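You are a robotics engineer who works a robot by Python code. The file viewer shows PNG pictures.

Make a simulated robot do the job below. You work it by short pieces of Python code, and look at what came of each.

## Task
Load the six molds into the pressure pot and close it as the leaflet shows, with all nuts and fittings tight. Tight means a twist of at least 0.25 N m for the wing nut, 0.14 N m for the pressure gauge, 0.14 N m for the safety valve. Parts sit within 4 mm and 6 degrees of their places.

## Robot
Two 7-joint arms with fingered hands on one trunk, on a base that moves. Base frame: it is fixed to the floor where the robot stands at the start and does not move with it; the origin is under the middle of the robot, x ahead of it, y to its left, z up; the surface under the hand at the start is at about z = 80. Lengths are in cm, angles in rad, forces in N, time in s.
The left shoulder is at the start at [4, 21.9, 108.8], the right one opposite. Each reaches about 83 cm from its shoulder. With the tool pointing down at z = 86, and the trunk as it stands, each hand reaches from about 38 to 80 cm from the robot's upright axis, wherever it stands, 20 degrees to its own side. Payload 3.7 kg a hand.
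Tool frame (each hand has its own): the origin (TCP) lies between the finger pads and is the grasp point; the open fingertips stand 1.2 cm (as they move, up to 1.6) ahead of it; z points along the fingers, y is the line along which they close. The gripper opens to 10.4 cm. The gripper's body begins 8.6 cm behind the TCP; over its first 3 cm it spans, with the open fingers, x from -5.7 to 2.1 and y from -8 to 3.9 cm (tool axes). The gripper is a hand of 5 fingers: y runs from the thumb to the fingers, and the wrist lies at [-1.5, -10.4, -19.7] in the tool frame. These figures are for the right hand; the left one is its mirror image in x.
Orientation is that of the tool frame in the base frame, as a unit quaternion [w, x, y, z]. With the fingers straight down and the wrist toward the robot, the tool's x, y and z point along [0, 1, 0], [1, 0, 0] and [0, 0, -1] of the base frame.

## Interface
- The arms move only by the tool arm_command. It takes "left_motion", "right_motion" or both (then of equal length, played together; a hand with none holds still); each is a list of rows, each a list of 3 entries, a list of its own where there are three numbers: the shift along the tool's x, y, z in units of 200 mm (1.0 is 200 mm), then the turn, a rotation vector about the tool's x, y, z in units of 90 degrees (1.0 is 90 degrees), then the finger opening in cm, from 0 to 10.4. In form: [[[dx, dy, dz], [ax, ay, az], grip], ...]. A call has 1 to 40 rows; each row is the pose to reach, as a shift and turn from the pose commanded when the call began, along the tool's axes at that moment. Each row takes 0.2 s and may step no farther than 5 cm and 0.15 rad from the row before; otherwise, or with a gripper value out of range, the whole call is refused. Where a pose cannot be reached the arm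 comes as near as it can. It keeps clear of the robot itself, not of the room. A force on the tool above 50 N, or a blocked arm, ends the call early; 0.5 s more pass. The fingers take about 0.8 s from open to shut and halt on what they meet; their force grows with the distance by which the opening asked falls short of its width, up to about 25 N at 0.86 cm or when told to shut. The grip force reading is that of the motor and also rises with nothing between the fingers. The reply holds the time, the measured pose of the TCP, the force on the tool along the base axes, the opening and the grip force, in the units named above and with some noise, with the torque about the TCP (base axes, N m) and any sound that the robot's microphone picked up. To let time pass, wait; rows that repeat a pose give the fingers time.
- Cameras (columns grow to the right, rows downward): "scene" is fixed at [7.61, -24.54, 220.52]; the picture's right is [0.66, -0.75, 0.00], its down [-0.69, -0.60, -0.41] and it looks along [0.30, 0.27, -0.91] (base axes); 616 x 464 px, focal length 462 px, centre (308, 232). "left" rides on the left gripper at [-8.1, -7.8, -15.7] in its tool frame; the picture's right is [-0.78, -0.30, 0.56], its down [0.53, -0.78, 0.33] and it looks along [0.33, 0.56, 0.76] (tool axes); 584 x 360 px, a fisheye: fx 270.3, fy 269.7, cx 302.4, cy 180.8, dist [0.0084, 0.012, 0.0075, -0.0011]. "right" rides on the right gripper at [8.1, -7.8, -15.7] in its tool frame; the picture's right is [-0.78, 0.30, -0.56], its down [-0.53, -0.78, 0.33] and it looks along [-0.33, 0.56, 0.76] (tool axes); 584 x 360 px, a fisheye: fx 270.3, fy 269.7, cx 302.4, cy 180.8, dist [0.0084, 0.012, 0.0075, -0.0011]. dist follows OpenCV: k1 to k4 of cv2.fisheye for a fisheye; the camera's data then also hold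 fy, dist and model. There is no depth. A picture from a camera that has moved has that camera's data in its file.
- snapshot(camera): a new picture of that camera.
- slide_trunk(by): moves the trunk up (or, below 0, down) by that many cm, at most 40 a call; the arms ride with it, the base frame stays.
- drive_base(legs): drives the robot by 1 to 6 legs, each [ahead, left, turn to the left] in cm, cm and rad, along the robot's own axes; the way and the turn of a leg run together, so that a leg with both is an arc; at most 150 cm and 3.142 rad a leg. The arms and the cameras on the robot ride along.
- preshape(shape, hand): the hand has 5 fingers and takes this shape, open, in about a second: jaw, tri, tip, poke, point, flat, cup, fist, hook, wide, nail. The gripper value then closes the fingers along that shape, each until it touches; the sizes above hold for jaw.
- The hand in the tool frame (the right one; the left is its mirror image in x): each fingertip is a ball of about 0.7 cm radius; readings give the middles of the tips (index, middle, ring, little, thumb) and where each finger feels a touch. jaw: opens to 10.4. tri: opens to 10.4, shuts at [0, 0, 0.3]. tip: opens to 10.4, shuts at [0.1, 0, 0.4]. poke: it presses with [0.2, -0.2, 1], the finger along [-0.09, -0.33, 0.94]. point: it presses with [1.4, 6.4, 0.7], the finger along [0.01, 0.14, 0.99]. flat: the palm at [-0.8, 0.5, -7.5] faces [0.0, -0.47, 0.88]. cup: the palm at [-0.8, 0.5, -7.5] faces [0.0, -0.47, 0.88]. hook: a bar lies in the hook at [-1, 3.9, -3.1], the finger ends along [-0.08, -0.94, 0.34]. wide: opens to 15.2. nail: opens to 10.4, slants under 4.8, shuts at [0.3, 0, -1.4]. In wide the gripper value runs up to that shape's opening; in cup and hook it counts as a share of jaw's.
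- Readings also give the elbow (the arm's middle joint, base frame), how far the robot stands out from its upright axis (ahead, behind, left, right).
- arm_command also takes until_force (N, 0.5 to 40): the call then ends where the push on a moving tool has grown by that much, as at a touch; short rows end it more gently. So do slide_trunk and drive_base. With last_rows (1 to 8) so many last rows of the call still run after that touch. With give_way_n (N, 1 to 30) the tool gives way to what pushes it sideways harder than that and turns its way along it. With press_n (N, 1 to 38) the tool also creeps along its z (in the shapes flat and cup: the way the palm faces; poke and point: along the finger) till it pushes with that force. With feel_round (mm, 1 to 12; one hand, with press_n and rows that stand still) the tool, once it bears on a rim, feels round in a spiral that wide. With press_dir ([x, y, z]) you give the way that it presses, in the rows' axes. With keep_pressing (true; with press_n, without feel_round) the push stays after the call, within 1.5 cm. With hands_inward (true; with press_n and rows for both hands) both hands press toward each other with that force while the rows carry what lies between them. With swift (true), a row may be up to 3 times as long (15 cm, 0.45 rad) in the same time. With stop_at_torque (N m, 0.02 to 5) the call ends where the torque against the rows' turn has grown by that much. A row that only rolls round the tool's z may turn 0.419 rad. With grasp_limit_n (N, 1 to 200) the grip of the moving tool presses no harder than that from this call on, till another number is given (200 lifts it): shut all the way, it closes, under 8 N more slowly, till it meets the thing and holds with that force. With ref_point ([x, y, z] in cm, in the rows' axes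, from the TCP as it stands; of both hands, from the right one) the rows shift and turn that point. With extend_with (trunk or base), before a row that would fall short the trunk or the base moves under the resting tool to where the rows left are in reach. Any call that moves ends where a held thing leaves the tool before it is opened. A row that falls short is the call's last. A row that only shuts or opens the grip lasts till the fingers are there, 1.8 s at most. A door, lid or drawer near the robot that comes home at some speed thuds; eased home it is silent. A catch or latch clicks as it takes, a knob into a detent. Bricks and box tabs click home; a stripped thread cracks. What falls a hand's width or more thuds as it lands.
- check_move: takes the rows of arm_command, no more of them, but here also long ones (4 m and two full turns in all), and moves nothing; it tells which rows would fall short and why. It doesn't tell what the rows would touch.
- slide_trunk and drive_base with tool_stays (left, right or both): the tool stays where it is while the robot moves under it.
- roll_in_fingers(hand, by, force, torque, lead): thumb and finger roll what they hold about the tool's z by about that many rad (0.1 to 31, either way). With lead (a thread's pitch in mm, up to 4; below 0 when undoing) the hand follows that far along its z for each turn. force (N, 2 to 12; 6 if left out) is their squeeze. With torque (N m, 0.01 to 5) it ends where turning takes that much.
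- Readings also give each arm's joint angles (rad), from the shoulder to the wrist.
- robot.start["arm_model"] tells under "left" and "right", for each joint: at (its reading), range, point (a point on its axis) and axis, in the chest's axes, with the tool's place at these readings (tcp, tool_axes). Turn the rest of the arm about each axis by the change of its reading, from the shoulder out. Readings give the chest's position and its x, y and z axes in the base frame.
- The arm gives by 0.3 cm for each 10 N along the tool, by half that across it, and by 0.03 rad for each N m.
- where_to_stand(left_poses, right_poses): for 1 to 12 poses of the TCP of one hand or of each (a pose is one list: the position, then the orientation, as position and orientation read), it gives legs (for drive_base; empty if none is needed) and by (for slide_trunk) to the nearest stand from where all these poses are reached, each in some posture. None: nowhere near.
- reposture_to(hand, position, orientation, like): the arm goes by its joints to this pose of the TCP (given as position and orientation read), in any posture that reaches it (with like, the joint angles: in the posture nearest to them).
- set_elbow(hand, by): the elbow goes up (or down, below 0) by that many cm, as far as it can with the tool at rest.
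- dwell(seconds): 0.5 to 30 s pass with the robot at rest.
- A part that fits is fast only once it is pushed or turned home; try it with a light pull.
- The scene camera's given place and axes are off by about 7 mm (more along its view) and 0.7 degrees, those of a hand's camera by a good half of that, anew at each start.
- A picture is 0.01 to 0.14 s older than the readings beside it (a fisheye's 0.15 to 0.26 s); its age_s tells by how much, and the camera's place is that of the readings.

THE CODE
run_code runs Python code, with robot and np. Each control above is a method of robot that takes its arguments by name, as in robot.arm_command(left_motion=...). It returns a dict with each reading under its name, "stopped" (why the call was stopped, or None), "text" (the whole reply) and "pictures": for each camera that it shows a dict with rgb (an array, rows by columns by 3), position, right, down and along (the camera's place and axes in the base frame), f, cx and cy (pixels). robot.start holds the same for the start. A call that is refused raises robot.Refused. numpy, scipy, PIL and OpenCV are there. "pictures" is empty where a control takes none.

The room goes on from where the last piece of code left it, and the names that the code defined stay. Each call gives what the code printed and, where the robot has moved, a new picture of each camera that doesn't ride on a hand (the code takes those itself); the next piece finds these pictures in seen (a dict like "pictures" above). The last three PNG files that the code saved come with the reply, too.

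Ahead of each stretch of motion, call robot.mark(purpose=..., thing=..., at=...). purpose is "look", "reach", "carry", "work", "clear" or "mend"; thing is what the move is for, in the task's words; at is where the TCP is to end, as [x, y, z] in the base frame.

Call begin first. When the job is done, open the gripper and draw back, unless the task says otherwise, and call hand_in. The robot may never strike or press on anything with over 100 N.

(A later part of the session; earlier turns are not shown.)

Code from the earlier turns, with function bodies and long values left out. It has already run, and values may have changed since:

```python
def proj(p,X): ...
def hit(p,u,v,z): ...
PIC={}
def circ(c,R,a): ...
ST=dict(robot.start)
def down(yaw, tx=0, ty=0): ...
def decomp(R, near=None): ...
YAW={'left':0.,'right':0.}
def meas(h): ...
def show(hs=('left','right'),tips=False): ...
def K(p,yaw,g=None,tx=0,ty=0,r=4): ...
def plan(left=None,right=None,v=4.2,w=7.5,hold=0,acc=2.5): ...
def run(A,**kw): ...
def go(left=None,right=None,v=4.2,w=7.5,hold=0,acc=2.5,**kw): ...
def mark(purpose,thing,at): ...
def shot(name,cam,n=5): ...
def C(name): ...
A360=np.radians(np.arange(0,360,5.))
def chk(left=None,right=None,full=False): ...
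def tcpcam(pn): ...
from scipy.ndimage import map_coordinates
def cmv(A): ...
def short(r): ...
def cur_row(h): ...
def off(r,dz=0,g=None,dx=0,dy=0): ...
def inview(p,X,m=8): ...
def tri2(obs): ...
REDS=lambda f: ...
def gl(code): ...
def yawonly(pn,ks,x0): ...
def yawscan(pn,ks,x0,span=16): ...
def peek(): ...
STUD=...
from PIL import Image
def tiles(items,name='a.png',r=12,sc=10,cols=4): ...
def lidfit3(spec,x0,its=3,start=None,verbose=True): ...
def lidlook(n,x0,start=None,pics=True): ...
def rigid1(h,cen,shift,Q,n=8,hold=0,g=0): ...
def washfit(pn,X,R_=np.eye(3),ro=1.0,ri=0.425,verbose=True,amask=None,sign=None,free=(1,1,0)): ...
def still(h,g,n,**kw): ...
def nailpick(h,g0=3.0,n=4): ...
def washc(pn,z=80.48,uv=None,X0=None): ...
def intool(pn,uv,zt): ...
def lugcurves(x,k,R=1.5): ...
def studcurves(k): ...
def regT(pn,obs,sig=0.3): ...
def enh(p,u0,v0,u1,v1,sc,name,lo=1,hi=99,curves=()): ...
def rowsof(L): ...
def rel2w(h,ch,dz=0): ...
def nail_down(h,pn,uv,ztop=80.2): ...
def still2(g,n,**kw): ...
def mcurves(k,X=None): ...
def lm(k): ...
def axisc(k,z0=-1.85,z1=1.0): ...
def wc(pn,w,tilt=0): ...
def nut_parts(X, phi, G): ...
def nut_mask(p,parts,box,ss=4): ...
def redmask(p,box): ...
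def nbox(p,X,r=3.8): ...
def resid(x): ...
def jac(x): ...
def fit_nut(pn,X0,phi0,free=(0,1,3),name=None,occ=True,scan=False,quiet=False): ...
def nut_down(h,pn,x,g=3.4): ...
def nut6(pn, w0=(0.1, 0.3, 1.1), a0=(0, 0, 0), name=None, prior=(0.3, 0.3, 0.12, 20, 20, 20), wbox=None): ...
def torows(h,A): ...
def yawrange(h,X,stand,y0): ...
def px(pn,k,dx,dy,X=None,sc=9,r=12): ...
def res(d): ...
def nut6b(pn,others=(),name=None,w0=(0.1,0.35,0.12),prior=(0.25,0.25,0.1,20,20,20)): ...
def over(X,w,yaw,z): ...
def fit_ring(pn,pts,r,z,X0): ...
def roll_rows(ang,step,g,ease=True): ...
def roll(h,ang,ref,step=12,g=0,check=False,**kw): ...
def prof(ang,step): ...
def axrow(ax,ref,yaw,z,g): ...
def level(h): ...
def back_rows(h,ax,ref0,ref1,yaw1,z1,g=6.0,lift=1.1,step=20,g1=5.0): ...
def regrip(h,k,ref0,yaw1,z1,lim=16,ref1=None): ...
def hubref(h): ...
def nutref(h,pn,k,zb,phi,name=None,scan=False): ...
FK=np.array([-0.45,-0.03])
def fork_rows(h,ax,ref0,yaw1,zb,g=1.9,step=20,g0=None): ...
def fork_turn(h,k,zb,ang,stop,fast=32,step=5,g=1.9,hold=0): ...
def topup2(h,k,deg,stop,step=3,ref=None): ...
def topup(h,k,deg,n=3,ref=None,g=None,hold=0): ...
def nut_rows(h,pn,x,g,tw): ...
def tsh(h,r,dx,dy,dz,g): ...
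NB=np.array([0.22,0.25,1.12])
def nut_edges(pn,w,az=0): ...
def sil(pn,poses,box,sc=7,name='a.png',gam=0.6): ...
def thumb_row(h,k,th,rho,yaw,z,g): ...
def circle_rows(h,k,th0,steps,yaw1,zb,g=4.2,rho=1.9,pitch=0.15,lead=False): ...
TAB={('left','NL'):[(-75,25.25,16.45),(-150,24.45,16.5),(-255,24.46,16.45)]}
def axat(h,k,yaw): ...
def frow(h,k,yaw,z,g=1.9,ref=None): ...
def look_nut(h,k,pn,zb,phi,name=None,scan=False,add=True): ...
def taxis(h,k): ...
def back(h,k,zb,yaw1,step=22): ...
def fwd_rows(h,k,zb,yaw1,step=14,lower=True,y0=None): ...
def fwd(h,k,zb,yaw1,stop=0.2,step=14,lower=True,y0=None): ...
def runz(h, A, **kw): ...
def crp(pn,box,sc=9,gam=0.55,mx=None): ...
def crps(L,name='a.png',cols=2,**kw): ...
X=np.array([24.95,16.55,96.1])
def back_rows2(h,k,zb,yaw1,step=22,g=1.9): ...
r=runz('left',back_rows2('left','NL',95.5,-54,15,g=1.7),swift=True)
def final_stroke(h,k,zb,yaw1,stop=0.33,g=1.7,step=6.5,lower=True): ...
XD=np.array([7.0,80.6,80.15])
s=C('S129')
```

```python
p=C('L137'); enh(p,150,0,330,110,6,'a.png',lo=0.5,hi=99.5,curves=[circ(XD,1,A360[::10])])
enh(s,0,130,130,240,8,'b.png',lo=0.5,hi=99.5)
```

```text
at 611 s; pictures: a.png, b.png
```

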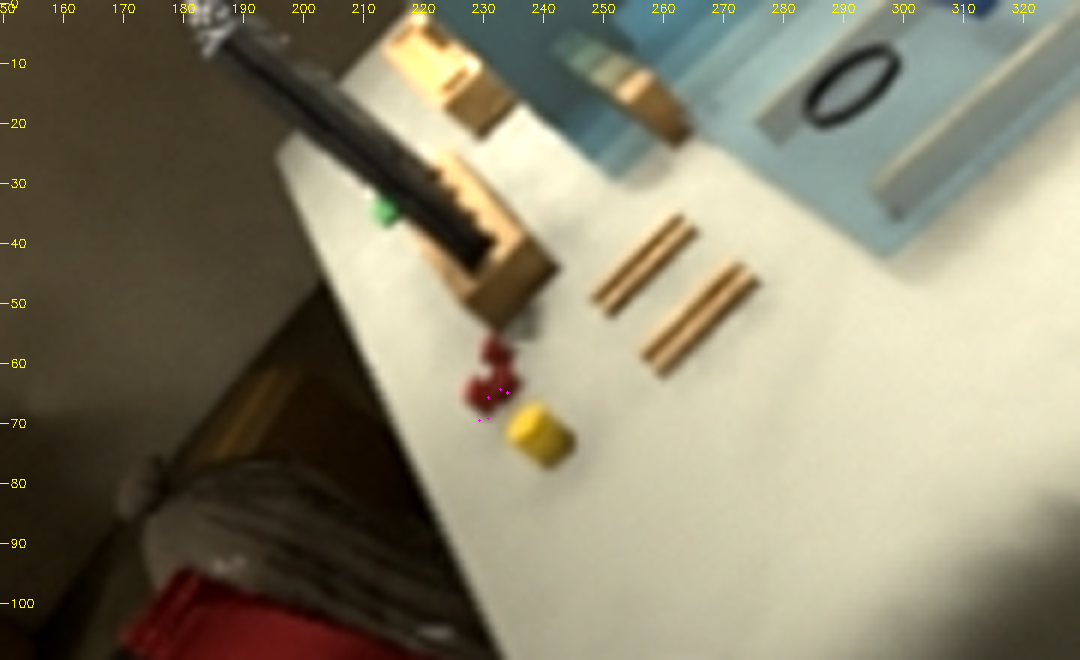

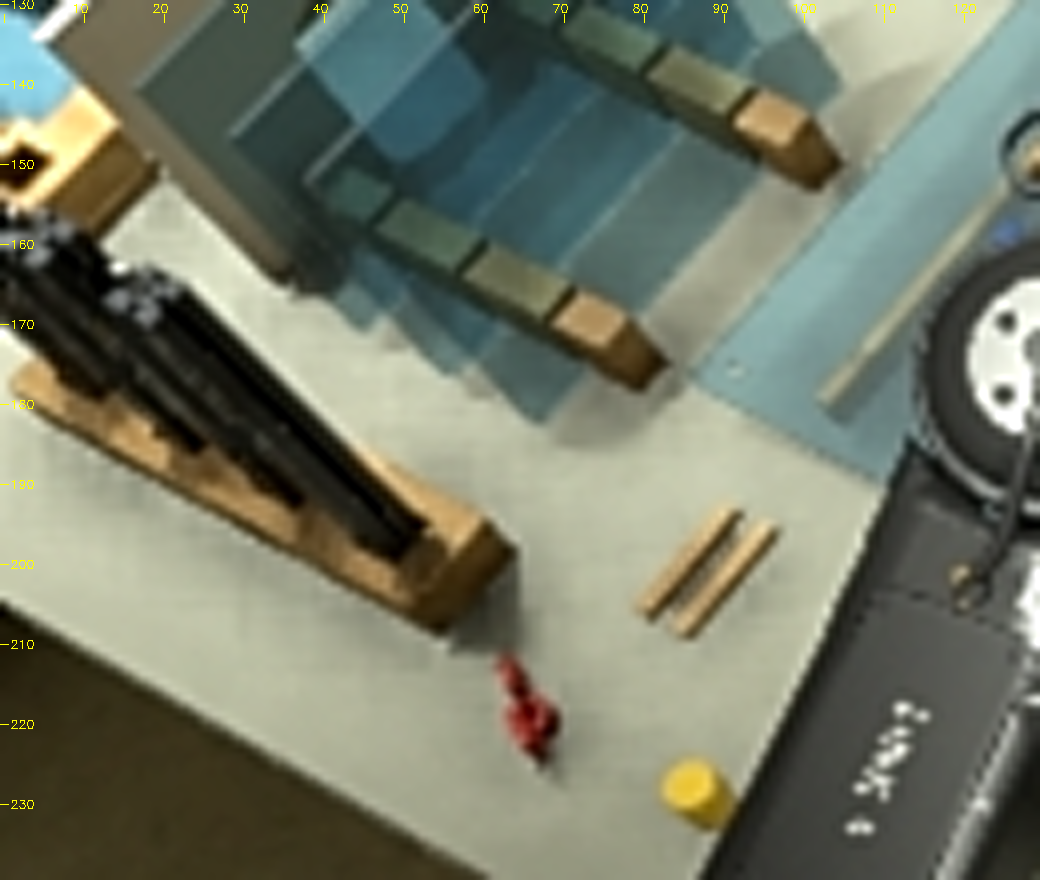

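```python
def tri_uv(o):
    return tri2([(n,hit(C(n),u,v,85.)) for n,u,v in o])
post_b=tri_uv([('S129',50.5,197),('L137',229,41)]); post_t=tri_uv([('S129',17.5,166.5),('L137',184,2)]); print('post',post_b.round(1),post_t.round(1))
print('block corner',tri_uv([('S129',55,208.5),('L137',231,54)]).round(1),tri_uv([('S129',64,198),('L137',242.5,44)]).round(1),tri_uv([('S129',60,194),('L137',237.5,38)]).round(1))
print('glass corner',tri_uv([('S129',67,182.5),('L137',252,30)]).round(1),'top near',[hit(s,38,152,z).round(1) for z in(95,100,105)])
print('nut',tri_uv([('S129',66,219.5),('L137',232,63.5)]).round(1),'weight top',tri_uv([('S129',86,227.5),('L137',237,69.5)]).round(1))
y0=YAW['left']
rel=[frow('left','NL',y0+10,97.5,2.2),frow('left','NL',y0+24,98,2.6),frow('left','NL',y0+34,99.8,3)]
for yD in(-200,-20):
    rows=np.r_[rel,rowsof([[22,25,104,(y0+yD)/2],[14,50,104,yD*0.8+y0*0.2],[8,72,98,yD],[7,80,90,yD],[7,80.6,81,yD]])]
    print(yD,short(cmv({'left':rows})))
rows=np.r_[rel,rowsof([[24,20,104,-130],[20,35,104,-40],[14,55,104,70],[8,72,98,160],[7,80,90,160],[7,80.6,81,160]])]
print(160,short(cmv({'left':rows})))
```

```text
post [ 9.3 90.2 83.1] [  8.7  90.3 101.9]
block corner [ 7.5 87.5 80.4] [12.  89.1 79.7] [12.1 89.4 82.2]
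glass corner [16.5 93.6 79.5] top near [array([15.9, 96.6, 95. ]), array([ 15.6,  91.7, 100. ]), array([ 15.3,  86.9, 105. ])]
nut [ 7.4 81.3 80.4] weight top [ 9.9 72.8 81.9]
-200 left hand would fall short: row 5, 6, 7, 8 (row 5: joint 3, 6 at its end (1 is at the shoulder); short by 1.4 cm and 0.017 rad; another posture of the arm reaches the last pose; with extend_with the robot looks for a place from which the rows are in reach)
-20 every row is in reach
Traceback (most recent call last):
  File "code255", line 13, in <module>
    print(160,short(cmv({'left':rows})))
                    ~~~^^^^^^^^^^^^^^^
  File "code106", line 7, in cmv
    return robot.check_move(**kw)
           ~~~~~~~~~~~~~~~~^^^^^^
Refused: -4.7555555555555555 is not a number from -4.44444 to 4.44444
at 611 s; pictures: scene
```

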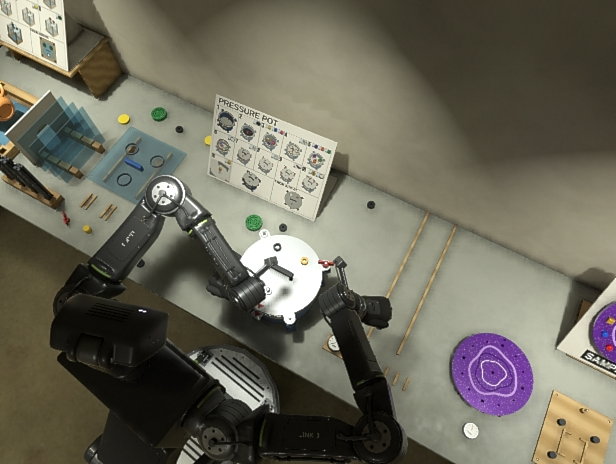

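```python
XD=np.array([7.15,80.9,80.15])
mark('clear','wing nut',[21,30,104])
runz('left',np.array(rel),swift=True)
L1=[K([23.5,20,103.5],-160,3.5,r=5),K([20,38,104],-80,3.8)]
A=plan(left=L1,v=4.2,w=15,acc=2); print(len(A['left']),short(cmv(A)))
shot('L138','left',3)
run(A,swift=True); show('left')
yR=-42; tg=over([28.95,-0.85,0],NB,yR,98.75)
Lk=[K([11,68,103],-30,3.8,r=8),K([XD[0],XD[1]-1.0,93],-20,3.8,r=4),K([XD[0],XD[1]-0.3,85.5],-20,3.8)]
Rk=[K([tg[0]+2,tg[1]-3,101.8],yR,0,r=3),K([tg[0],tg[1],101],yR,0,r=1.5),K(tg,yR,0)]
print(chk(left=Lk,right=Rk,full=True))
crps([('L138',X)],'a.png',cols=1)
```

```text
13 every row is in reach
t 614.8 stopped: None | base [-6.37, 11.59, 0.07] chest z 115.72
left p [ 19.94  37.87 103.98] ypt [-80.2  -0.4   0.1] cmd-p [0.06 0.13 0.02] F [0.1, -0.8, -0.3] T [-0.03, 0.01, 0.03] w 3.74 gf 0.0 q [ 2.37  1.54 -2.06  2.28  2.22 -1.29 -0.73] elb [-3.85, 65.1, 116.9]
  >> right_touch: [[0.78, 1.02, 0.41], [-0.58, 0.54, 0.31], -, -, [0.37, -0.75, 0.27]]
  >> left joints allow a turn about the tool's z of: [2.967, -0.524]
ok 16
at 615 s; pictures: scene, a.png
```

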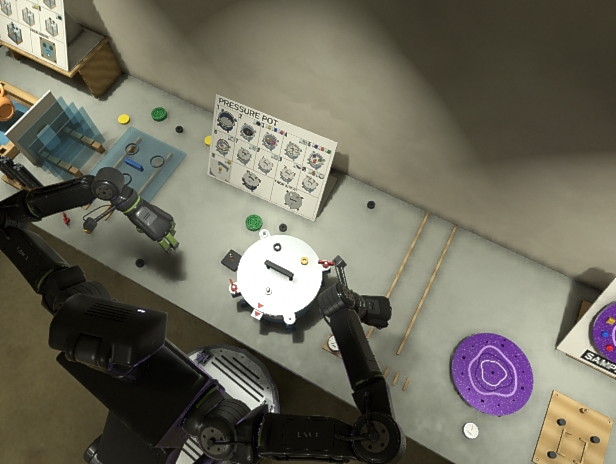

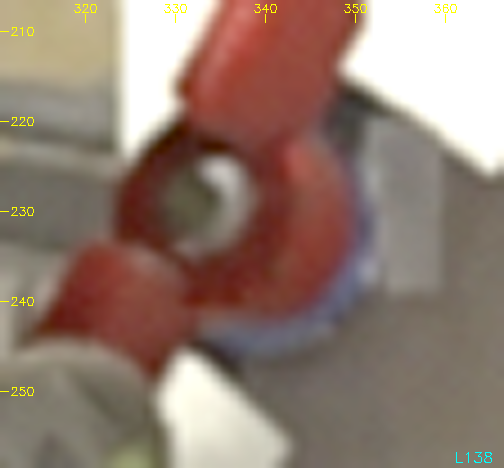

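```python
mark('reach','wing nut',[XD[0],XD[1],85.5])
go(left=Lk,right=Rk,hold=3); show(tips=True)
shot('L139','left'); shot('R139','right')
Image.fromarray((255*(C('L139')['rgb']/255.)**0.7).astype(np.uint8)).resize((1168,720),Image.BICUBIC).save('a.png')
xd=fit_nut('L139',XD,70,name='b.png'); fit_nut('L139',XD,70,free=(0,1,2,3))
enh(C('R139'),255,185,335,265,9,'c.png',lo=0.5,hi=95,curves=[np.array([[28.95,-0.85,z] for z in np.arange(95.3,99,0.2)])])
```

```text
t 619.5 stopped: None | base [-6.37, 11.59, 0.07] chest z 115.87
left p [ 7.24 80.45 85.52] ypt [-20.2  -0.1  -0.1] cmd-p [-0.09  0.15 -0.02] F [-0.2, -1.2, 0.3] T [-0.01, 0.03, 0.0] w 3.74 gf 0.1 q [ 2.28  2.14 -2.    1.17  1.79 -1.45 -1.35] elb [-17.17, 60.29, 105.38]
  tips [[-0.85, 2.54, 0.4], [0.96, 2.54, 0.41], [2.51, -0.62, -5.46], [3.57, -0.78, -6.22], [0.04, -2.7, 0.32]]
right p [28.19 -1.01 98.48] ypt [-41.7   0.    0.3] cmd-p [0.43 0.16 0.27] F [-0.1, 0.3, 0.0] T [0.0, -0.01, 0.01] w 1.07 gf 12.2 q [ 2.1   0.49 -1.96  2.43 -1.66  1.71 -0.49] elb [25.76, -21.58, 129.76]
  tips [[0.92, 1.46, 0.42], [-0.95, 0.9, 0.31], [-2.51, -0.48, -6.5], [-3.72, -0.64, -7.1], [0.2, -1.25, 0.27]]
  >> left_mean force: [-0.06, 0.01, 0.14]
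  >> right_mean force: [-0.01, 0.02, 0.04]
  >> right_touch: [[0.83, 0.97, 0.41], [-0.67, 0.5, 0.34], -, -, [0.28, -0.73, 0.27]]
  >> left joints allow a turn about the tool's z of: [0.698, -4.014]
  >> right joints allow a turn about the tool's z of: [4.189, -0.175]
L139 nut [ 6.96 80.78 80.15 65.2 ] cost 2.4
L139 nut [ 6.71 80.63 80.61 65.5 ] cost 2.2
at 619 s; pictures: scene, a.png, b.png, c.png
```

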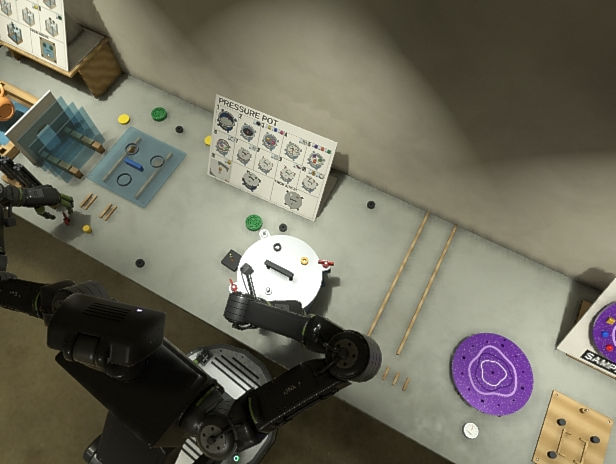

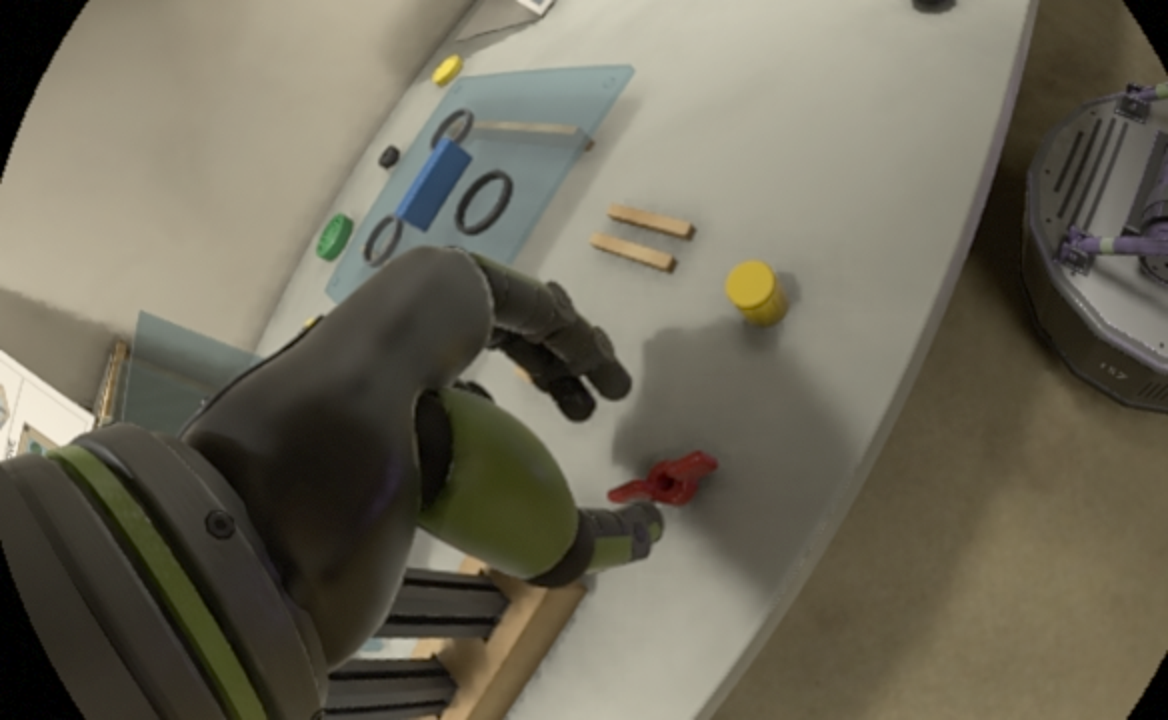

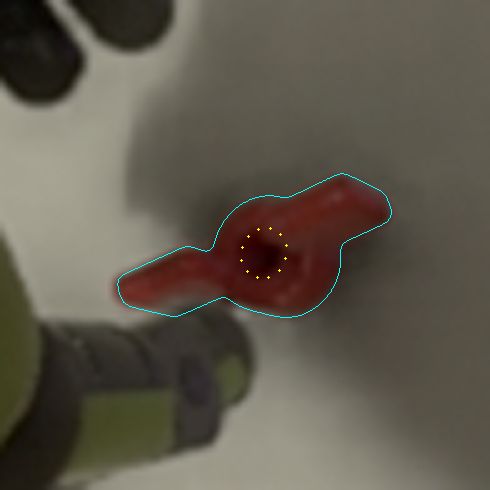

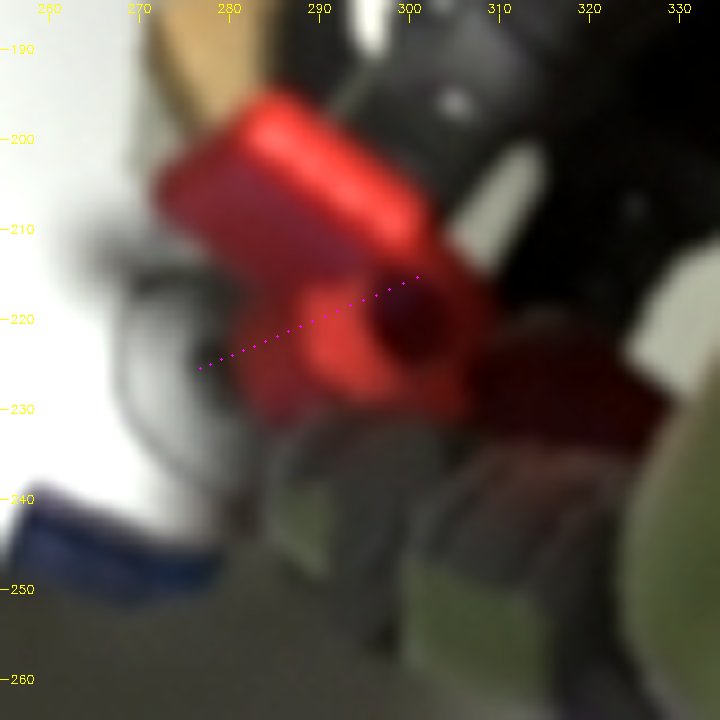

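```python
xd[:3]=[6.88,80.73,80.3]
A={'left':nut_rows('left','L139',xd,2.8,(-0.1,0.2))}
rows=np.r_[A['left'],[off(A['left'][-1],-0.15*k) for k in range(1,6)]]
mark('reach','wing nut',[6.9,80.7,81.1])
run({'left':rows},until_force=2.5); show('left',True)
shot('L140','left'); y=fit_nut('L140',xd[:3],xd[3],name='a.png'); P,Rm=tcpcam('L140'); print(Rm.T@(y[:3]-P))
```

```text
left in tool [ 0.13 -0.34  5.19] shift [-0.41  0.34  0.  ] dyaw -4.6
t 622.5 stopped: stopped in row 9 (left hand): the force on the tool changed by as much as was asked; the commanded pose now lies on the row's line, as far along as the tool got | base [-6.37, 11.59, 0.07] chest z 115.87
left p [ 6.92 80.8  81.22] ypt [-24.9  -0.2  -0.3] cmd-p [0. 0. 0.] F [0.8, 0.3, 0.9] T [0.03, 0.0, -0.01] w 2.78 gf 0.0 q [ 2.38  2.11 -2.16  1.02  1.83 -1.44 -1.54] elb [-15.35, 60.53, 104.45]
  tips [[-0.89, 2.01, 0.45], [0.94, 1.98, 0.32], [2.51, -0.62, -5.46], [3.57, -0.78, -6.22], [0.01, -2.17, 0.29]]
  >> left_touch: [-, -, -, -, [-0.45, -2.53, 1.18]]
  >> right_touch: [[0.87, 0.99, 0.32], [-0.58, 0.49, 0.32], -, -, [0.33, -0.71, 0.34]]
  >> left joints allow a turn about the tool's z of: [0.524, -2.967]
  >> stopped in row 9 (left hand): the force on the tool changed by as much as was asked; the commanded pose now lies on the row's line, as far along as the tool got
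L140 nut [ 6.81 80.89 80.3  65.47] cost 13.7
[0.06 0.07 1.01]
at 623 s; pictures: scene, a.png
```

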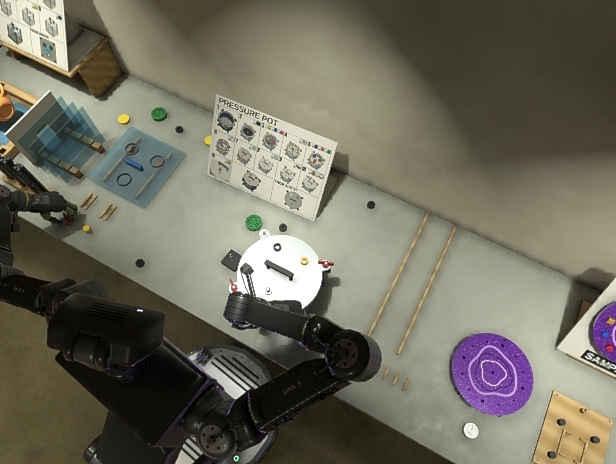

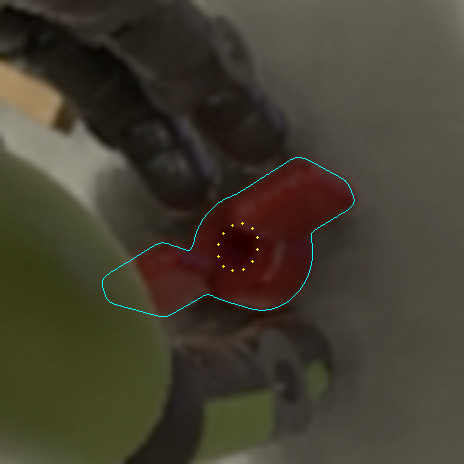

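```python
still('left',0,2,press_n=2,grasp_limit_n=10); show('left',True)
mark('carry','wing nut',[31,52,101])
l0=cur_row('left')
run({'left':np.array([off(l0,0.5),off(l0,1.6,None,0,-0.1),off(l0,3.2,None,0,-0.4)])}); print(ST['left_grip_width'],[l for l in ST['text'].split('\n') if l.startswith('left_touch')])
Lk=[K([8,78,92],-22,0,r=5),K([16,66,101],0,0,r=8),K([31,52,101],35,0)]
c=chk(left=Lk); print(c)
if c.startswith('ok') and ST['left_grip_width']>0.5:
    go(left=Lk,hold=2); show('left',True); shot('L141','left')
    w=intool('L141',(306.5,224.5),0.2); sil('L141',[(w,(0,0,0)),(w,(0,-8,0))],(272,192,345,250))
p=C('R139'); P,Rm=tcpcam('R139')
Xw,e=fit_ring('R139',[(267.3,226),(268.5,219.5),(272,215.5),(277,214),(269.5,233),(274,237.5),(278,239.5)],1.05,95.3,STUD['NR']); wn=intool('R139',(300.2,219.7),0.2); print(Xw,e.round(2),Rm.T@(Xw-P),wn,P)
```

```text
t 624.2 stopped: None | base [-6.37, 11.59, 0.07] chest z 115.87
left p [ 6.9  80.81 81.25] ypt [-24.7  -0.2  -0.4] cmd-p [0. 0. 0.] F [-0.2, -0.5, -0.3] T [0.01, 0.03, 0.02] w 0.96 gf 7.2 q [ 2.38  2.11 -2.16  1.01  1.83 -1.44 -1.54] elb [-15.35, 60.53, 104.45]
  tips [[-0.86, 1.14, 0.38], [0.81, 1.33, 0.47], [2.43, -0.65, -6.13], [3.57, -0.77, -6.75], [0.05, -1.45, 0.34]]
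  >> left_mean force: [-0.42, -0.02, 0.6]
  >> left_touch: [[-0.54, 0.75, 0.3], [0.74, 0.74, 0.4], -, -, [0.07, -0.95, 0.57]]
  >> right_mean force: [-0.05, 0.14, 0.12]
  >> right_touch: [[0.8, 1.0, 0.4], [-0.8, 0.63, 0.32], -, -, [0.26, -0.69, 0.27]]
  >> left joints allow a turn about the tool's z of: [0.524, -2.967]
0.97 ['left_touch: [[-0.58, 0.69, 0.39], [0.63, 0.78, 0.4], -, -, [0.24, -0.93, 0.31]]']
ok 14
t 629.3 stopped: None | base [-6.37, 11.59, 0.07] chest z 115.91
left p [ 30.97  52.17 100.68] ypt [34.8 -0.2  0.5] cmd-p [ 0.03 -0.17  0.32] F [0.0, 0.8, 0.2] T [0.0, 0.0, -0.02] w 1.03 gf 6.8 q [ 1.97  1.48 -1.8   2.28  1.07 -1.52  1.32] elb [-1.19, 65.04, 117.26]
  tips [[-0.9, 1.02, 0.45], [0.89, 1.31, 0.4], [2.38, -0.41, -6.49], [3.67, -0.5, -7.0], [0.13, -1.34, 0.31]]
  >> left_mean force: [-0.13, 0.07, -0.12]
  >> left_touch: [[-0.47, 0.7, 0.44], [0.76, 0.77, 0.48], -, -, [0.32, -0.95, 0.25]]
  >> right_mean force: [0.15, -0.29, -0.18]
  >> right_touch: [[0.87, 0.97, 0.35], [-0.55, 0.53, 0.29], -, -, [0.35, -0.64, 0.36]]
  >> left joints allow a turn about the tool's z of: [4.014, -1.92]
[28.81 -1.   95.3 ] [-0.01  0.    0.01  0.01 -0.01 -0.01  0.03] [0.47 0.28 3.01] [0.23 0.38 0.2 ] [28.29 -1.18 98.31]
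at 629 s; pictures: scene, a.png
```

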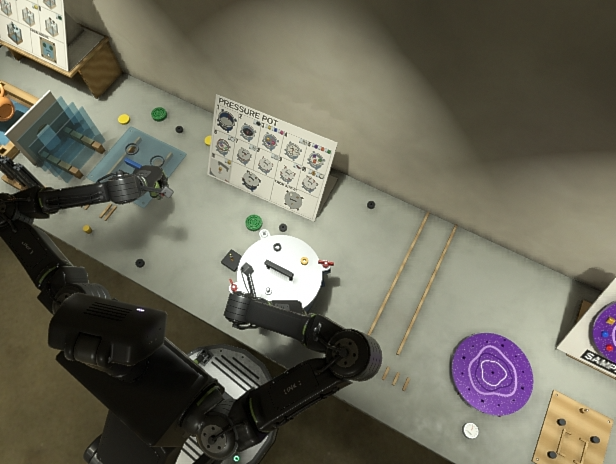

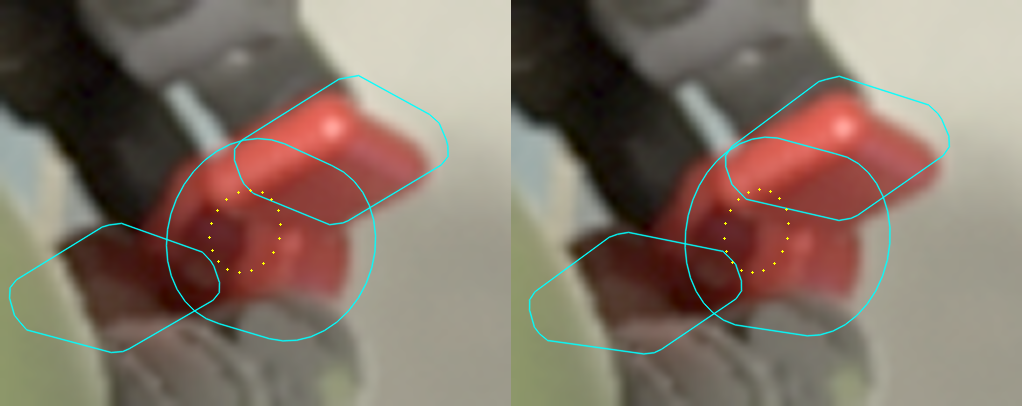

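```python
show('right'); shot('R141','right'); p=C('R141'); P,Rm=tcpcam('R141')
def fit_washer(pn,X0,side,z=95.3,r=1.05):
    # dark rim of the washer, on the side that the nut does not hide
    p=C(pn); g=p['rgb'].astype(float).mean(2); P,Rm=tcpcam(pn); o=(p['position']-X0)[:2]; a0=np.arctan2(o[1],o[0])+np.radians(side)
    a=a0+np.radians(np.linspace(-60,60,25)); e=np.c_[np.cos(a),np.sin(a),0*a]; best=[]
    for dx in np.arange(-0.8,0.81,0.04):
        for dy in np.arange(-0.8,0.81,0.04):
            c=np.r_[X0[0]+dx,X0[1]+dy,z]; f=lambda rr:map_coordinates(g,proj(p,c+e*rr)[:,::-1].T,order=1)
            best.append((np.mean(np.minimum(f(r+0.17),f(r-0.15))-f(r)),c))
    s_,c=max(best,key=lambda t:t[0]); return c,s_
enh(p,255,195,320,255,10,'a.png',lo=0.5,hi=99,curves=[circ(P+Rm@[0.47,0.28,P[2]-95.3],1.05,A360[::3])]); print(P)
```

```text
t 629.3 stopped: None | base [-6.37, 11.59, 0.07] chest z 115.91
right p [28.34 -1.08 98.33] ypt [-41.7   0.2   0.1] cmd-p [0.28 0.23 0.42] F [0.2, 0.1, 1.0] T [0.0, 0.0, -0.01] w 1.07 gf 12.7 q [ 2.1   0.49 -1.96  2.43 -1.66  1.71 -0.49] elb [25.57, -21.53, 129.63]
  >> left_mean force: [-0.13, 0.07, -0.12]
  >> left_touch: [[-0.47, 0.7, 0.44], [0.76, 0.77, 0.48], -, -, [0.32, -0.95, 0.25]]
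  >> right_mean force: [0.15, -0.29, -0.18]
  >> right_touch: [[0.87, 0.97, 0.35], [-0.55, 0.53, 0.29], -, -, [0.35, -0.64, 0.36]]
  >> left joints allow a turn about the tool's z of: [4.014, -1.92]
[28.36 -0.98 98.35]
at 629 s; pictures: a.png
```

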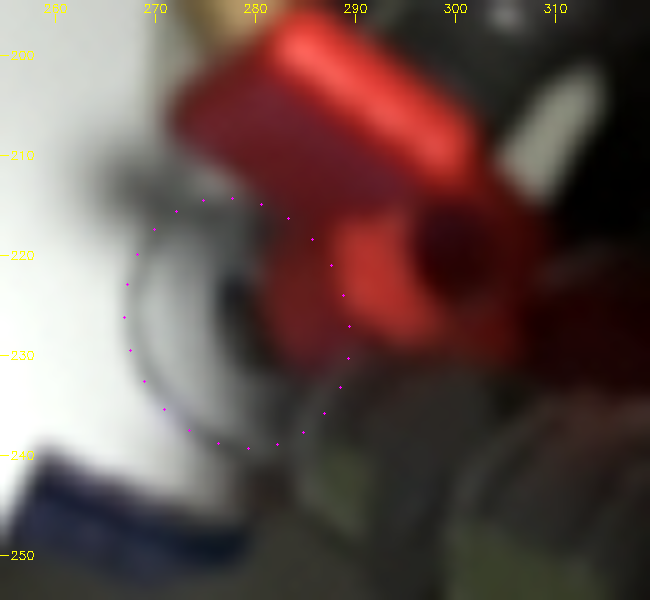

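```python
r0=cur_row('right'); mark('work','wing nut',[28.5,-0.8,97.1])
run({'right':np.array([off(r0,-0.05,None,0.0,0.16)])})
r=still('right',0,3,press_n=4,feel_round=3.5); show('right',True)
shot('R142','right'); enh(C('R142'),255,185,335,265,8,'a.png',lo=0.5,hi=95)
print(intool('R142',(300.2,219.7),0.15)); print(roll('right',240,[0.25,0.3],check=True))
```

```text
t 642.2 stopped: stopped in row 3 (right hand): it sank and bears again, or is held from two sides; the commanded pose is now the measured one | base [-6.37, 11.59, 0.07] chest z 115.9
right p [28.46 -1.   96.88] ypt [-41.6  -0.3   0.5] cmd-p [0. 0. 0.] F [-1.5, -1.1, 1.1] T [-0.03, -0.01, -0.05] w 1.2 gf 11.9 q [ 2.05  0.47 -1.98  2.44 -1.72  1.72 -0.45] elb [26.14, -21.35, 128.8]
  tips [[0.91, 1.39, 0.44], [-0.95, 0.9, 0.31], [-2.51, -0.48, -6.5], [-3.72, -0.64, -7.1], [0.09, -1.22, 0.15]]
  >> left_mean force: [0.01, 0.06, -0.06]
  >> left_touch: [[-0.48, 0.6, 0.33], [0.73, 0.76, 0.29], -, -, [0.11, -0.88, 0.24]]
  >> right_mean force: [-0.01, -0.13, 1.64]
  >> right_touch: [[0.69, 1.02, 0.39], [-0.5, 0.65, 0.3], -, -, [0.06, -0.64, 0.17]]
  >> right joints allow a turn about the tool's z of: [4.189, -0.175]
  >> the right tool went since the first touch: [0.19, -0.19, -1.18]
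  >> stopped in row 3 (right hand): it sank and bears again, or is held from two sides; the commanded pose is now the measured one
[0.25 0.35 0.15]
every row is in reach
at 642 s; pictures: scene, a.png
```

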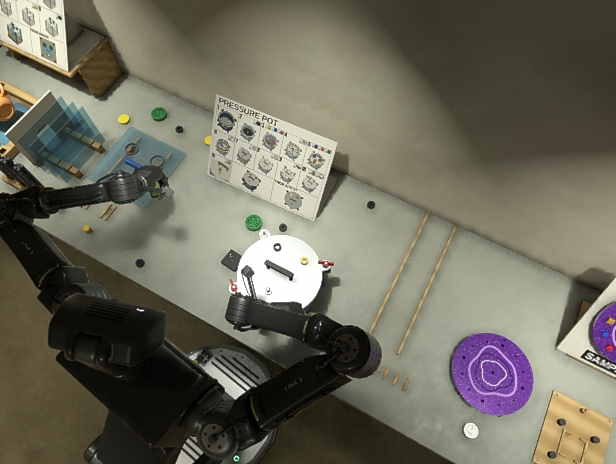

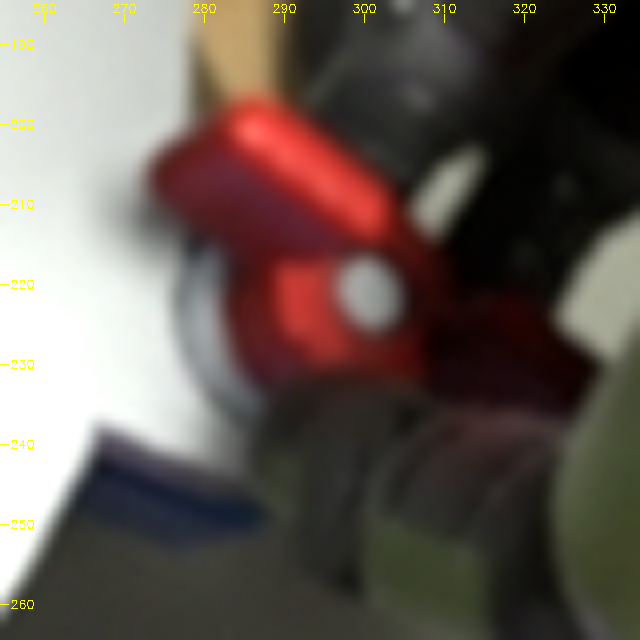

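```python
refB=[0.22,0.25]
P,Rm=meas('right'); a=P+Rm@np.r_[refB,0]; TAB[('right','NR')]=[(-42,a[0]+0.1,a[1]+0.05)]
r=roll('right',240,refB,step=13,press_n=3,stop_at_torque=0.2); show('right',True)
w,phi,offs=look_nut('right','NR','R143',95.8,YAW['right']+90,'a.png'); print(TAB[('right','NR')])
```

```text
t 646.8 stopped: None | base [-6.37, 11.59, 0.07] chest z 115.83
right p [29.29 -1.34 96.93] ypt [-281.9   -0.6   -0.6] cmd-p [0. 0. 0.] F [4.5, 4.8, 1.1] T [0.08, 0.01, 0.04] w 1.27 gf 11.9 q [ 2.29  1.07 -2.38  2.3  -1.2   0.61  2.78] elb [14.6, -36.38, 125.53]
  tips [[0.94, 1.51, 0.35], [-0.85, 1.08, 0.29], [-2.51, -0.48, -6.5], [-3.72, -0.64, -7.1], [0.21, -1.12, 0.12]]
  >> left_touch: [[-0.58, 0.77, 0.27], [0.61, 0.77, 0.27], -, -, [0.21, -0.88, 0.31]]
  >> right_touch: [[0.7, 1.21, 0.46], [-0.53, 0.88, 0.36], -, -, [0.37, -0.65, 0.2]]
  >> right joints allow a turn about the tool's z of: [0.0, -4.363]
R143 yaw -282 nut in tool [0.32 0.26 0.85] axis(cmd) [29.04 -1.01] axis(pic) [28.89 -0.86] table [28.89 -0.95] phi 157.3 offset -10.6
[(-42, np.float64(28.892997189634656), np.float64(-0.9513901807234941)), (np.float64(-282.09108385106344), np.float64(29.036092189102902), np.float64(-1.013131304424222))]
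at 647 s; pictures: scene, a.png
```

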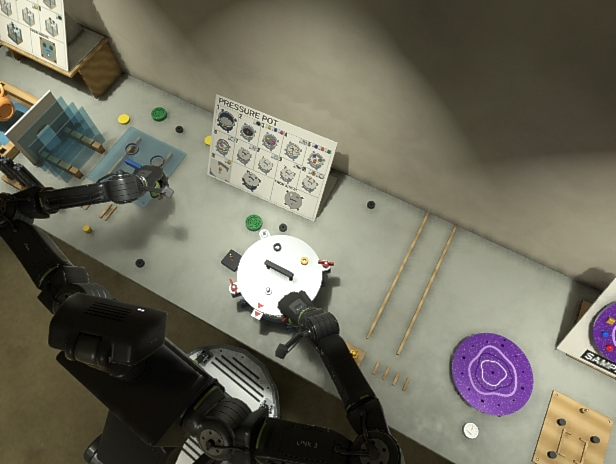

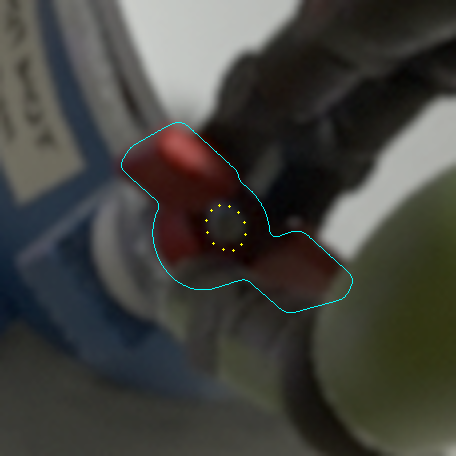

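```python
def release_back(h,k,zb,yaw1,ref0,step=16):
    r0=cur_row(h); y0=r0[3]; ax=r0[:2]+(down(y0)@np.r_[ref0[:2],0])[:2]; ax=(ax+axat(h,k,y0))/2
    rows=[axrow(ax,ref0,y0,r0[2]+0.05,3.0),axrow(ax,np.array(ref0)*0.3,y0,zb+2.2,3.0),frow(h,k,y0+3,zb+3.6,2.6,ref=FK*0.6)]
    f=prof(yaw1-y0-3,step); rows+=[frow(h,k,y0+3+(yaw1-y0-3)*s,zb+4.0,1.9) for s in f]
    r=runz(h,np.array(rows),swift=True); print([l for l in r['text'].split('\n') if 'short' in l]); return r
def ok_entry(w,offs): return abs(w[0]-FK[0])<0.55 and abs(w[1]-FK[1])<0.5 and -12<offs<33
mark('work','wing nut',frow('right','NR',-278,97.8)[:3])
release_back('right','NR',95.8,-133,refB)
w,phi,offs=look_nut('right','NR','R144',95.8,157,'a.png')
if ok_entry(w,offs):
    fwd('right','NR',95.8,-278); w,phi,offs=look_nut('right','NR','R145',95.75,YAW['right']+135,'b.png'); show('right')
```

```text
[]
R144 yaw -132 nut in tool [-0.34 -0.35  3.76] axis(cmd) [29.17 -0.81] axis(pic) [28.91 -0.82] table [28.89 -0.95] phi 160.0 offset 22.4
right NR to yaw -277.6 torque -0.003 F [0.9, 0.6, 0.4] stopped False tips [[0.8, 1.7, 0.4], [-0.9, 1.7, 0.4], [0.0, -1.7, 0.3]] ['right_touch: [-, [-1.19, 1.21, 0.5], -, -, [0.62, -1.2, 0.34]]']
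R145 yaw -278 nut in tool [-0.62  0.05  1.68] axis(cmd) [29.21 -0.96] axis(pic) [28.78 -1.07] table [29.04 -1.01] phi 35.4 offset 43.1
t 654.8 stopped: None | base [-6.37, 11.59, 0.07] chest z 115.95
right p [28.33 -0.9  97.46] ypt [-277.6    0.2   -0. ] cmd-p [ 0.26 -0.02  0.26] F [0.9, 0.6, 0.4] T [-0.03, -0.04, 0.0] w 1.83 gf 0.0 q [ 2.19  1.1  -2.23  2.29 -1.18  0.72  2.72] elb [15.03, -36.94, 124.23]
  >> left_touch: [[-0.56, 0.75, 0.3], [0.66, 0.82, 0.34], -, -, [0.3, -0.94, 0.3]]
  >> right_touch: [-, [-1.19, 1.21, 0.5], -, -, [0.62, -1.2, 0.34]]
  >> right joints allow a turn about the tool's z of: [0.175, -4.363]
at 655 s; pictures: scene, a.png, b.png
```

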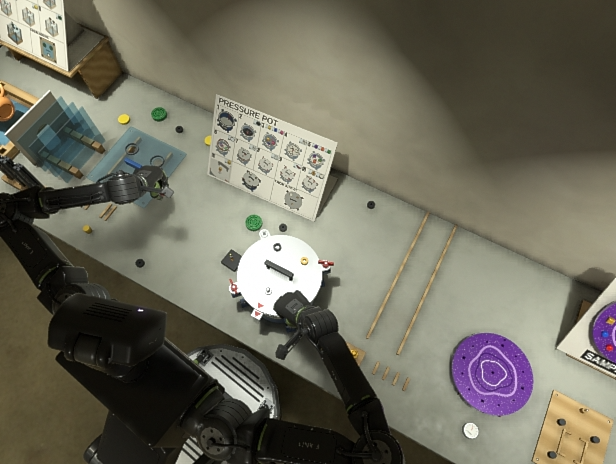

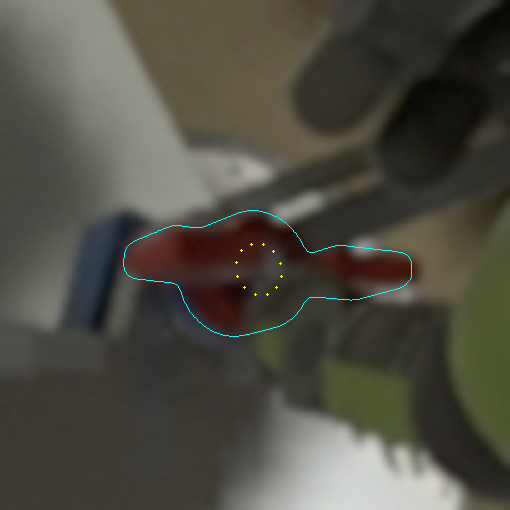

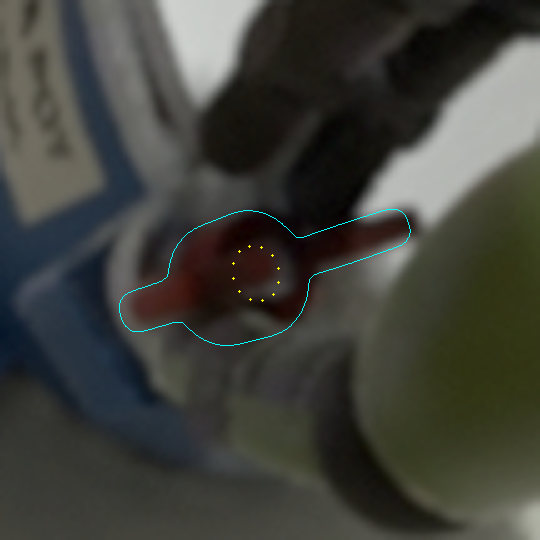

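```python
def strokes(h,k,zb,phi,yaw_end,n,tag,tmax=0.1,offs_in=20):
    tot=0
    for i in range(n):
        y1=phi-offs_in-90; y1=yaw_end+((y1-yaw_end-120)%180)+120
        r=runz(h,back_rows2(h,k,zb,y1,18),swift=True); s_=[l for l in r['text'].split('\n') if 'short' in l]
        if s_: print(s_)
        w,ph0,offs=look_nut(h,k,f'{tag}_{i}a',zb,phi,'a.png')
        if not ok_entry(w,offs): print('entry off'); return zb,ph0,False
        r=fwd(h,k,zb,yaw_end,step=16); zb=max(zb-0.07,95.38)
        w,phi,offs=look_nut(h,k,f'{tag}_{i}b',zb,YAW[h]+135,'b.png'); tot+=(ph0-phi-90)%180+90 if not r['stopped'] else 0
        if r['stopped'] or taxis(h,k)>tmax: break
    print('turned about',round(tot)); return zb,phi,True
mark('work','wing nut',frow('right','NR',-278,97.6)[:3])
zb,phi,ok=strokes('right','NR',95.72,35.4,-278,4,'R146')
```

```text
R146_0a yaw -74 nut in tool [-0.49  0.14  3.52] axis(cmd) [28.96 -1.12] axis(pic) [28.68 -0.96] table [28.94 -0.93] phi 36.3 offset 20.4
right NR to yaw -277.7 torque 0.005 F [-0.3, 1.1, 0.2] stopped False tips [[0.8, 1.6, 0.4], [-0.9, 1.7, 0.4], [0.0, -1.7, 0.3]] ['right_touch: [-, [-1.3, 1.26, 0.44], -, -, [0.49, -1.35, 0.28]]']
R146_0b yaw -278 nut in tool [-0.52 -0.04  1.69] axis(cmd) [29.19 -1.  ] axis(pic) [28.8  -0.84] table [29.12 -0.99] phi 38.1 offset 45.8
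R146_1a yaw -72 nut in tool [-0.47 -0.01  3.77] axis(cmd) [28.92 -1.12] axis(pic) [28.65 -1.14] table [28.95 -1.04] phi 40.0 offset 21.5
right NR to yaw -277.8 torque 0.021 F [-1.4, 0.0, 0.7] stopped False tips [[0.8, 1.5, 0.4], [-0.8, 1.7, 0.4], [-0.0, -1.8, 0.4]] ['right_touch: [-, [-1.27, 1.28, 0.45], -, -, [0.37, -1.17, 0.25]]']
R146_1b yaw -278 nut in tool [-0.57  0.02  1.74] axis(cmd) [29.26 -0.97] axis(pic) [28.81 -1.06] table [29.15 -0.99] phi 38.2 offset 46.0
R146_2a yaw -72 nut in tool [-0.46 -0.04  3.71] axis(cmd) [28.91 -1.1 ] axis(pic) [28.58 -1.05] table [28.94 -1.07] phi 39.7 offset 21.2
right NR to yaw -277.7 torque 0.016 F [-1.4, 1.1, 1.1] stopped False tips [[0.8, 1.6, 0.4], [-0.8, 1.7, 0.4], [0.1, -1.9, 0.4]] ['right_touch: [-, [-1.14, 1.23, 0.32], -, -, [0.51, -1.28, 0.3]]']
R146_2b yaw -278 nut in tool [-0.49 -0.06  1.64] axis(cmd) [29.2  -1.02] axis(pic) [28.82 -0.96] table [29.17 -0.99] phi 36.3 offset 44.1
R146_3a yaw -73 nut in tool [-0.45  0.07  3.64] axis(cmd) [28.96 -1.21] axis(pic) [28.74 -1.1 ] table [28.93 -1.08] phi 38.2 offset 21.3
right NR to yaw -252.8 torque 0.172 F [-2.2, 1.3, 0.6] stopped True tips [[0.9, 1.8, 0.4], [-0.8, 1.8, 0.4], [0.0, -1.7, 0.3]] ['right_touch: [-, [-1.21, 1.38, 0.54], -, -, [0.4, -1.62, 0.28]]']
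R146_3b yaw -253 nut in tool [-0.67 -0.01  1.75] axis(cmd) [28.89 -0.97] axis(pic) [28.92 -0.84] table [29.18 -0.99] phi 74.3 offset 57.2
turned about 543
at 684 s; pictures: scene, a.png, b.png
```

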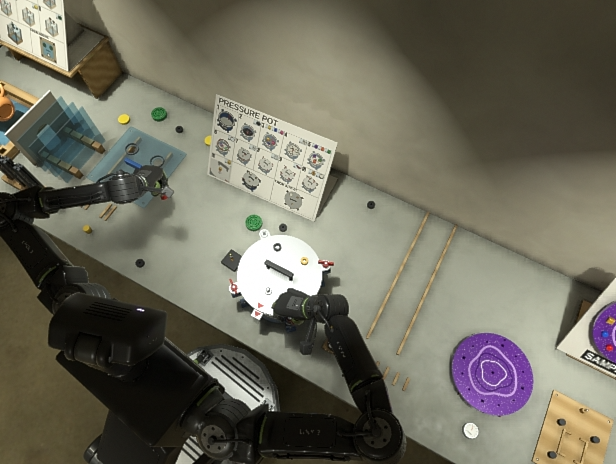

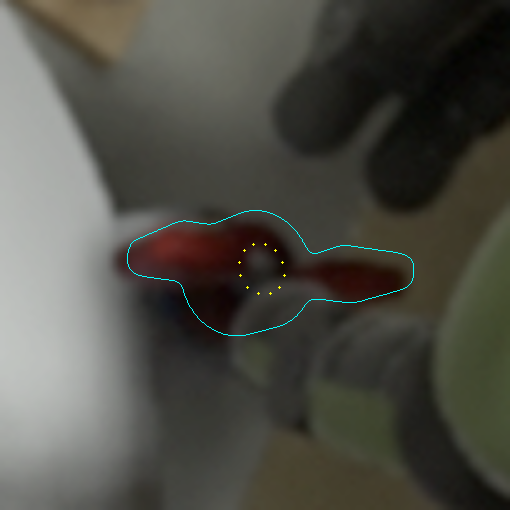

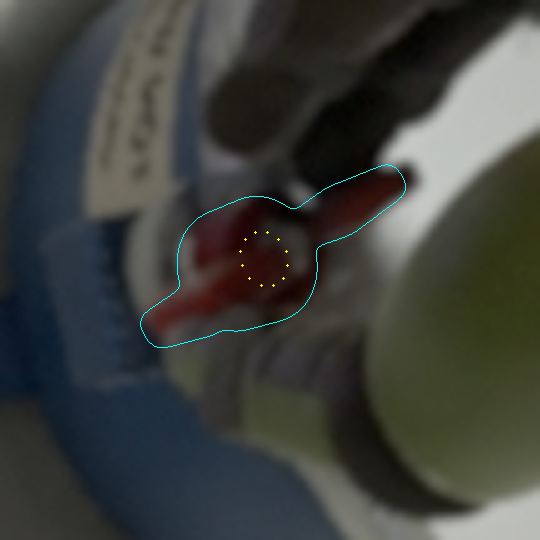

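```python
mark('work','wing nut',frow('right','NR',-282,97.4)[:3])
print(ST["right joints allow a turn about the tool's z of"])
topup('right','NR',14,n=3); topup('right','NR',14,n=3)
w,phi,offs=look_nut('right','NR','R147',95.38,YAW['right']+145,'b.png',add=False); show('right',True)
```

```text
[0.524, -3.84]
yaw -258.3 torque about stud 0.136 T [0.03, 0.06, 0.14] F [-0.5, 0.9, -0.6] []
yaw -272.3 torque about stud 0.191 T [0.06, 0.06, 0.19] F [-1.8, -0.1, 0.3] []
R147 yaw -272 nut in tool [-0.8  -0.15  1.84] axis(cmd) [28.95 -1.15] axis(pic) [28.96 -1.02] table [29.14 -0.99] phi 58.6 offset 61.0
t 685.9 stopped: None | base [-6.37, 11.59, 0.07] chest z 115.74
right p [28.18 -0.97 97.22] ypt [-272.3    0.     0.7] cmd-p [0. 0. 0.] F [-1.8, -0.1, 0.3] T [0.06, 0.06, 0.19] w 1.94 gf 0.1 q [ 2.15  1.08 -2.19  2.25 -1.07  0.76  2.56] elb [15.74, -36.59, 123.76]
  tips [[0.9, 1.81, 0.39], [-0.89, 1.56, 0.36], [-2.51, -0.63, -5.54], [-3.7, -0.83, -6.16], [-0.15, -1.65, 0.31]]
  >> right_touch: [-, [-1.21, 1.52, 1.14], -, -, [-0.04, -1.57, 0.34]]
  >> right joints allow a turn about the tool's z of: [0.175, -4.189]
at 687 s; pictures: scene, b.png
```

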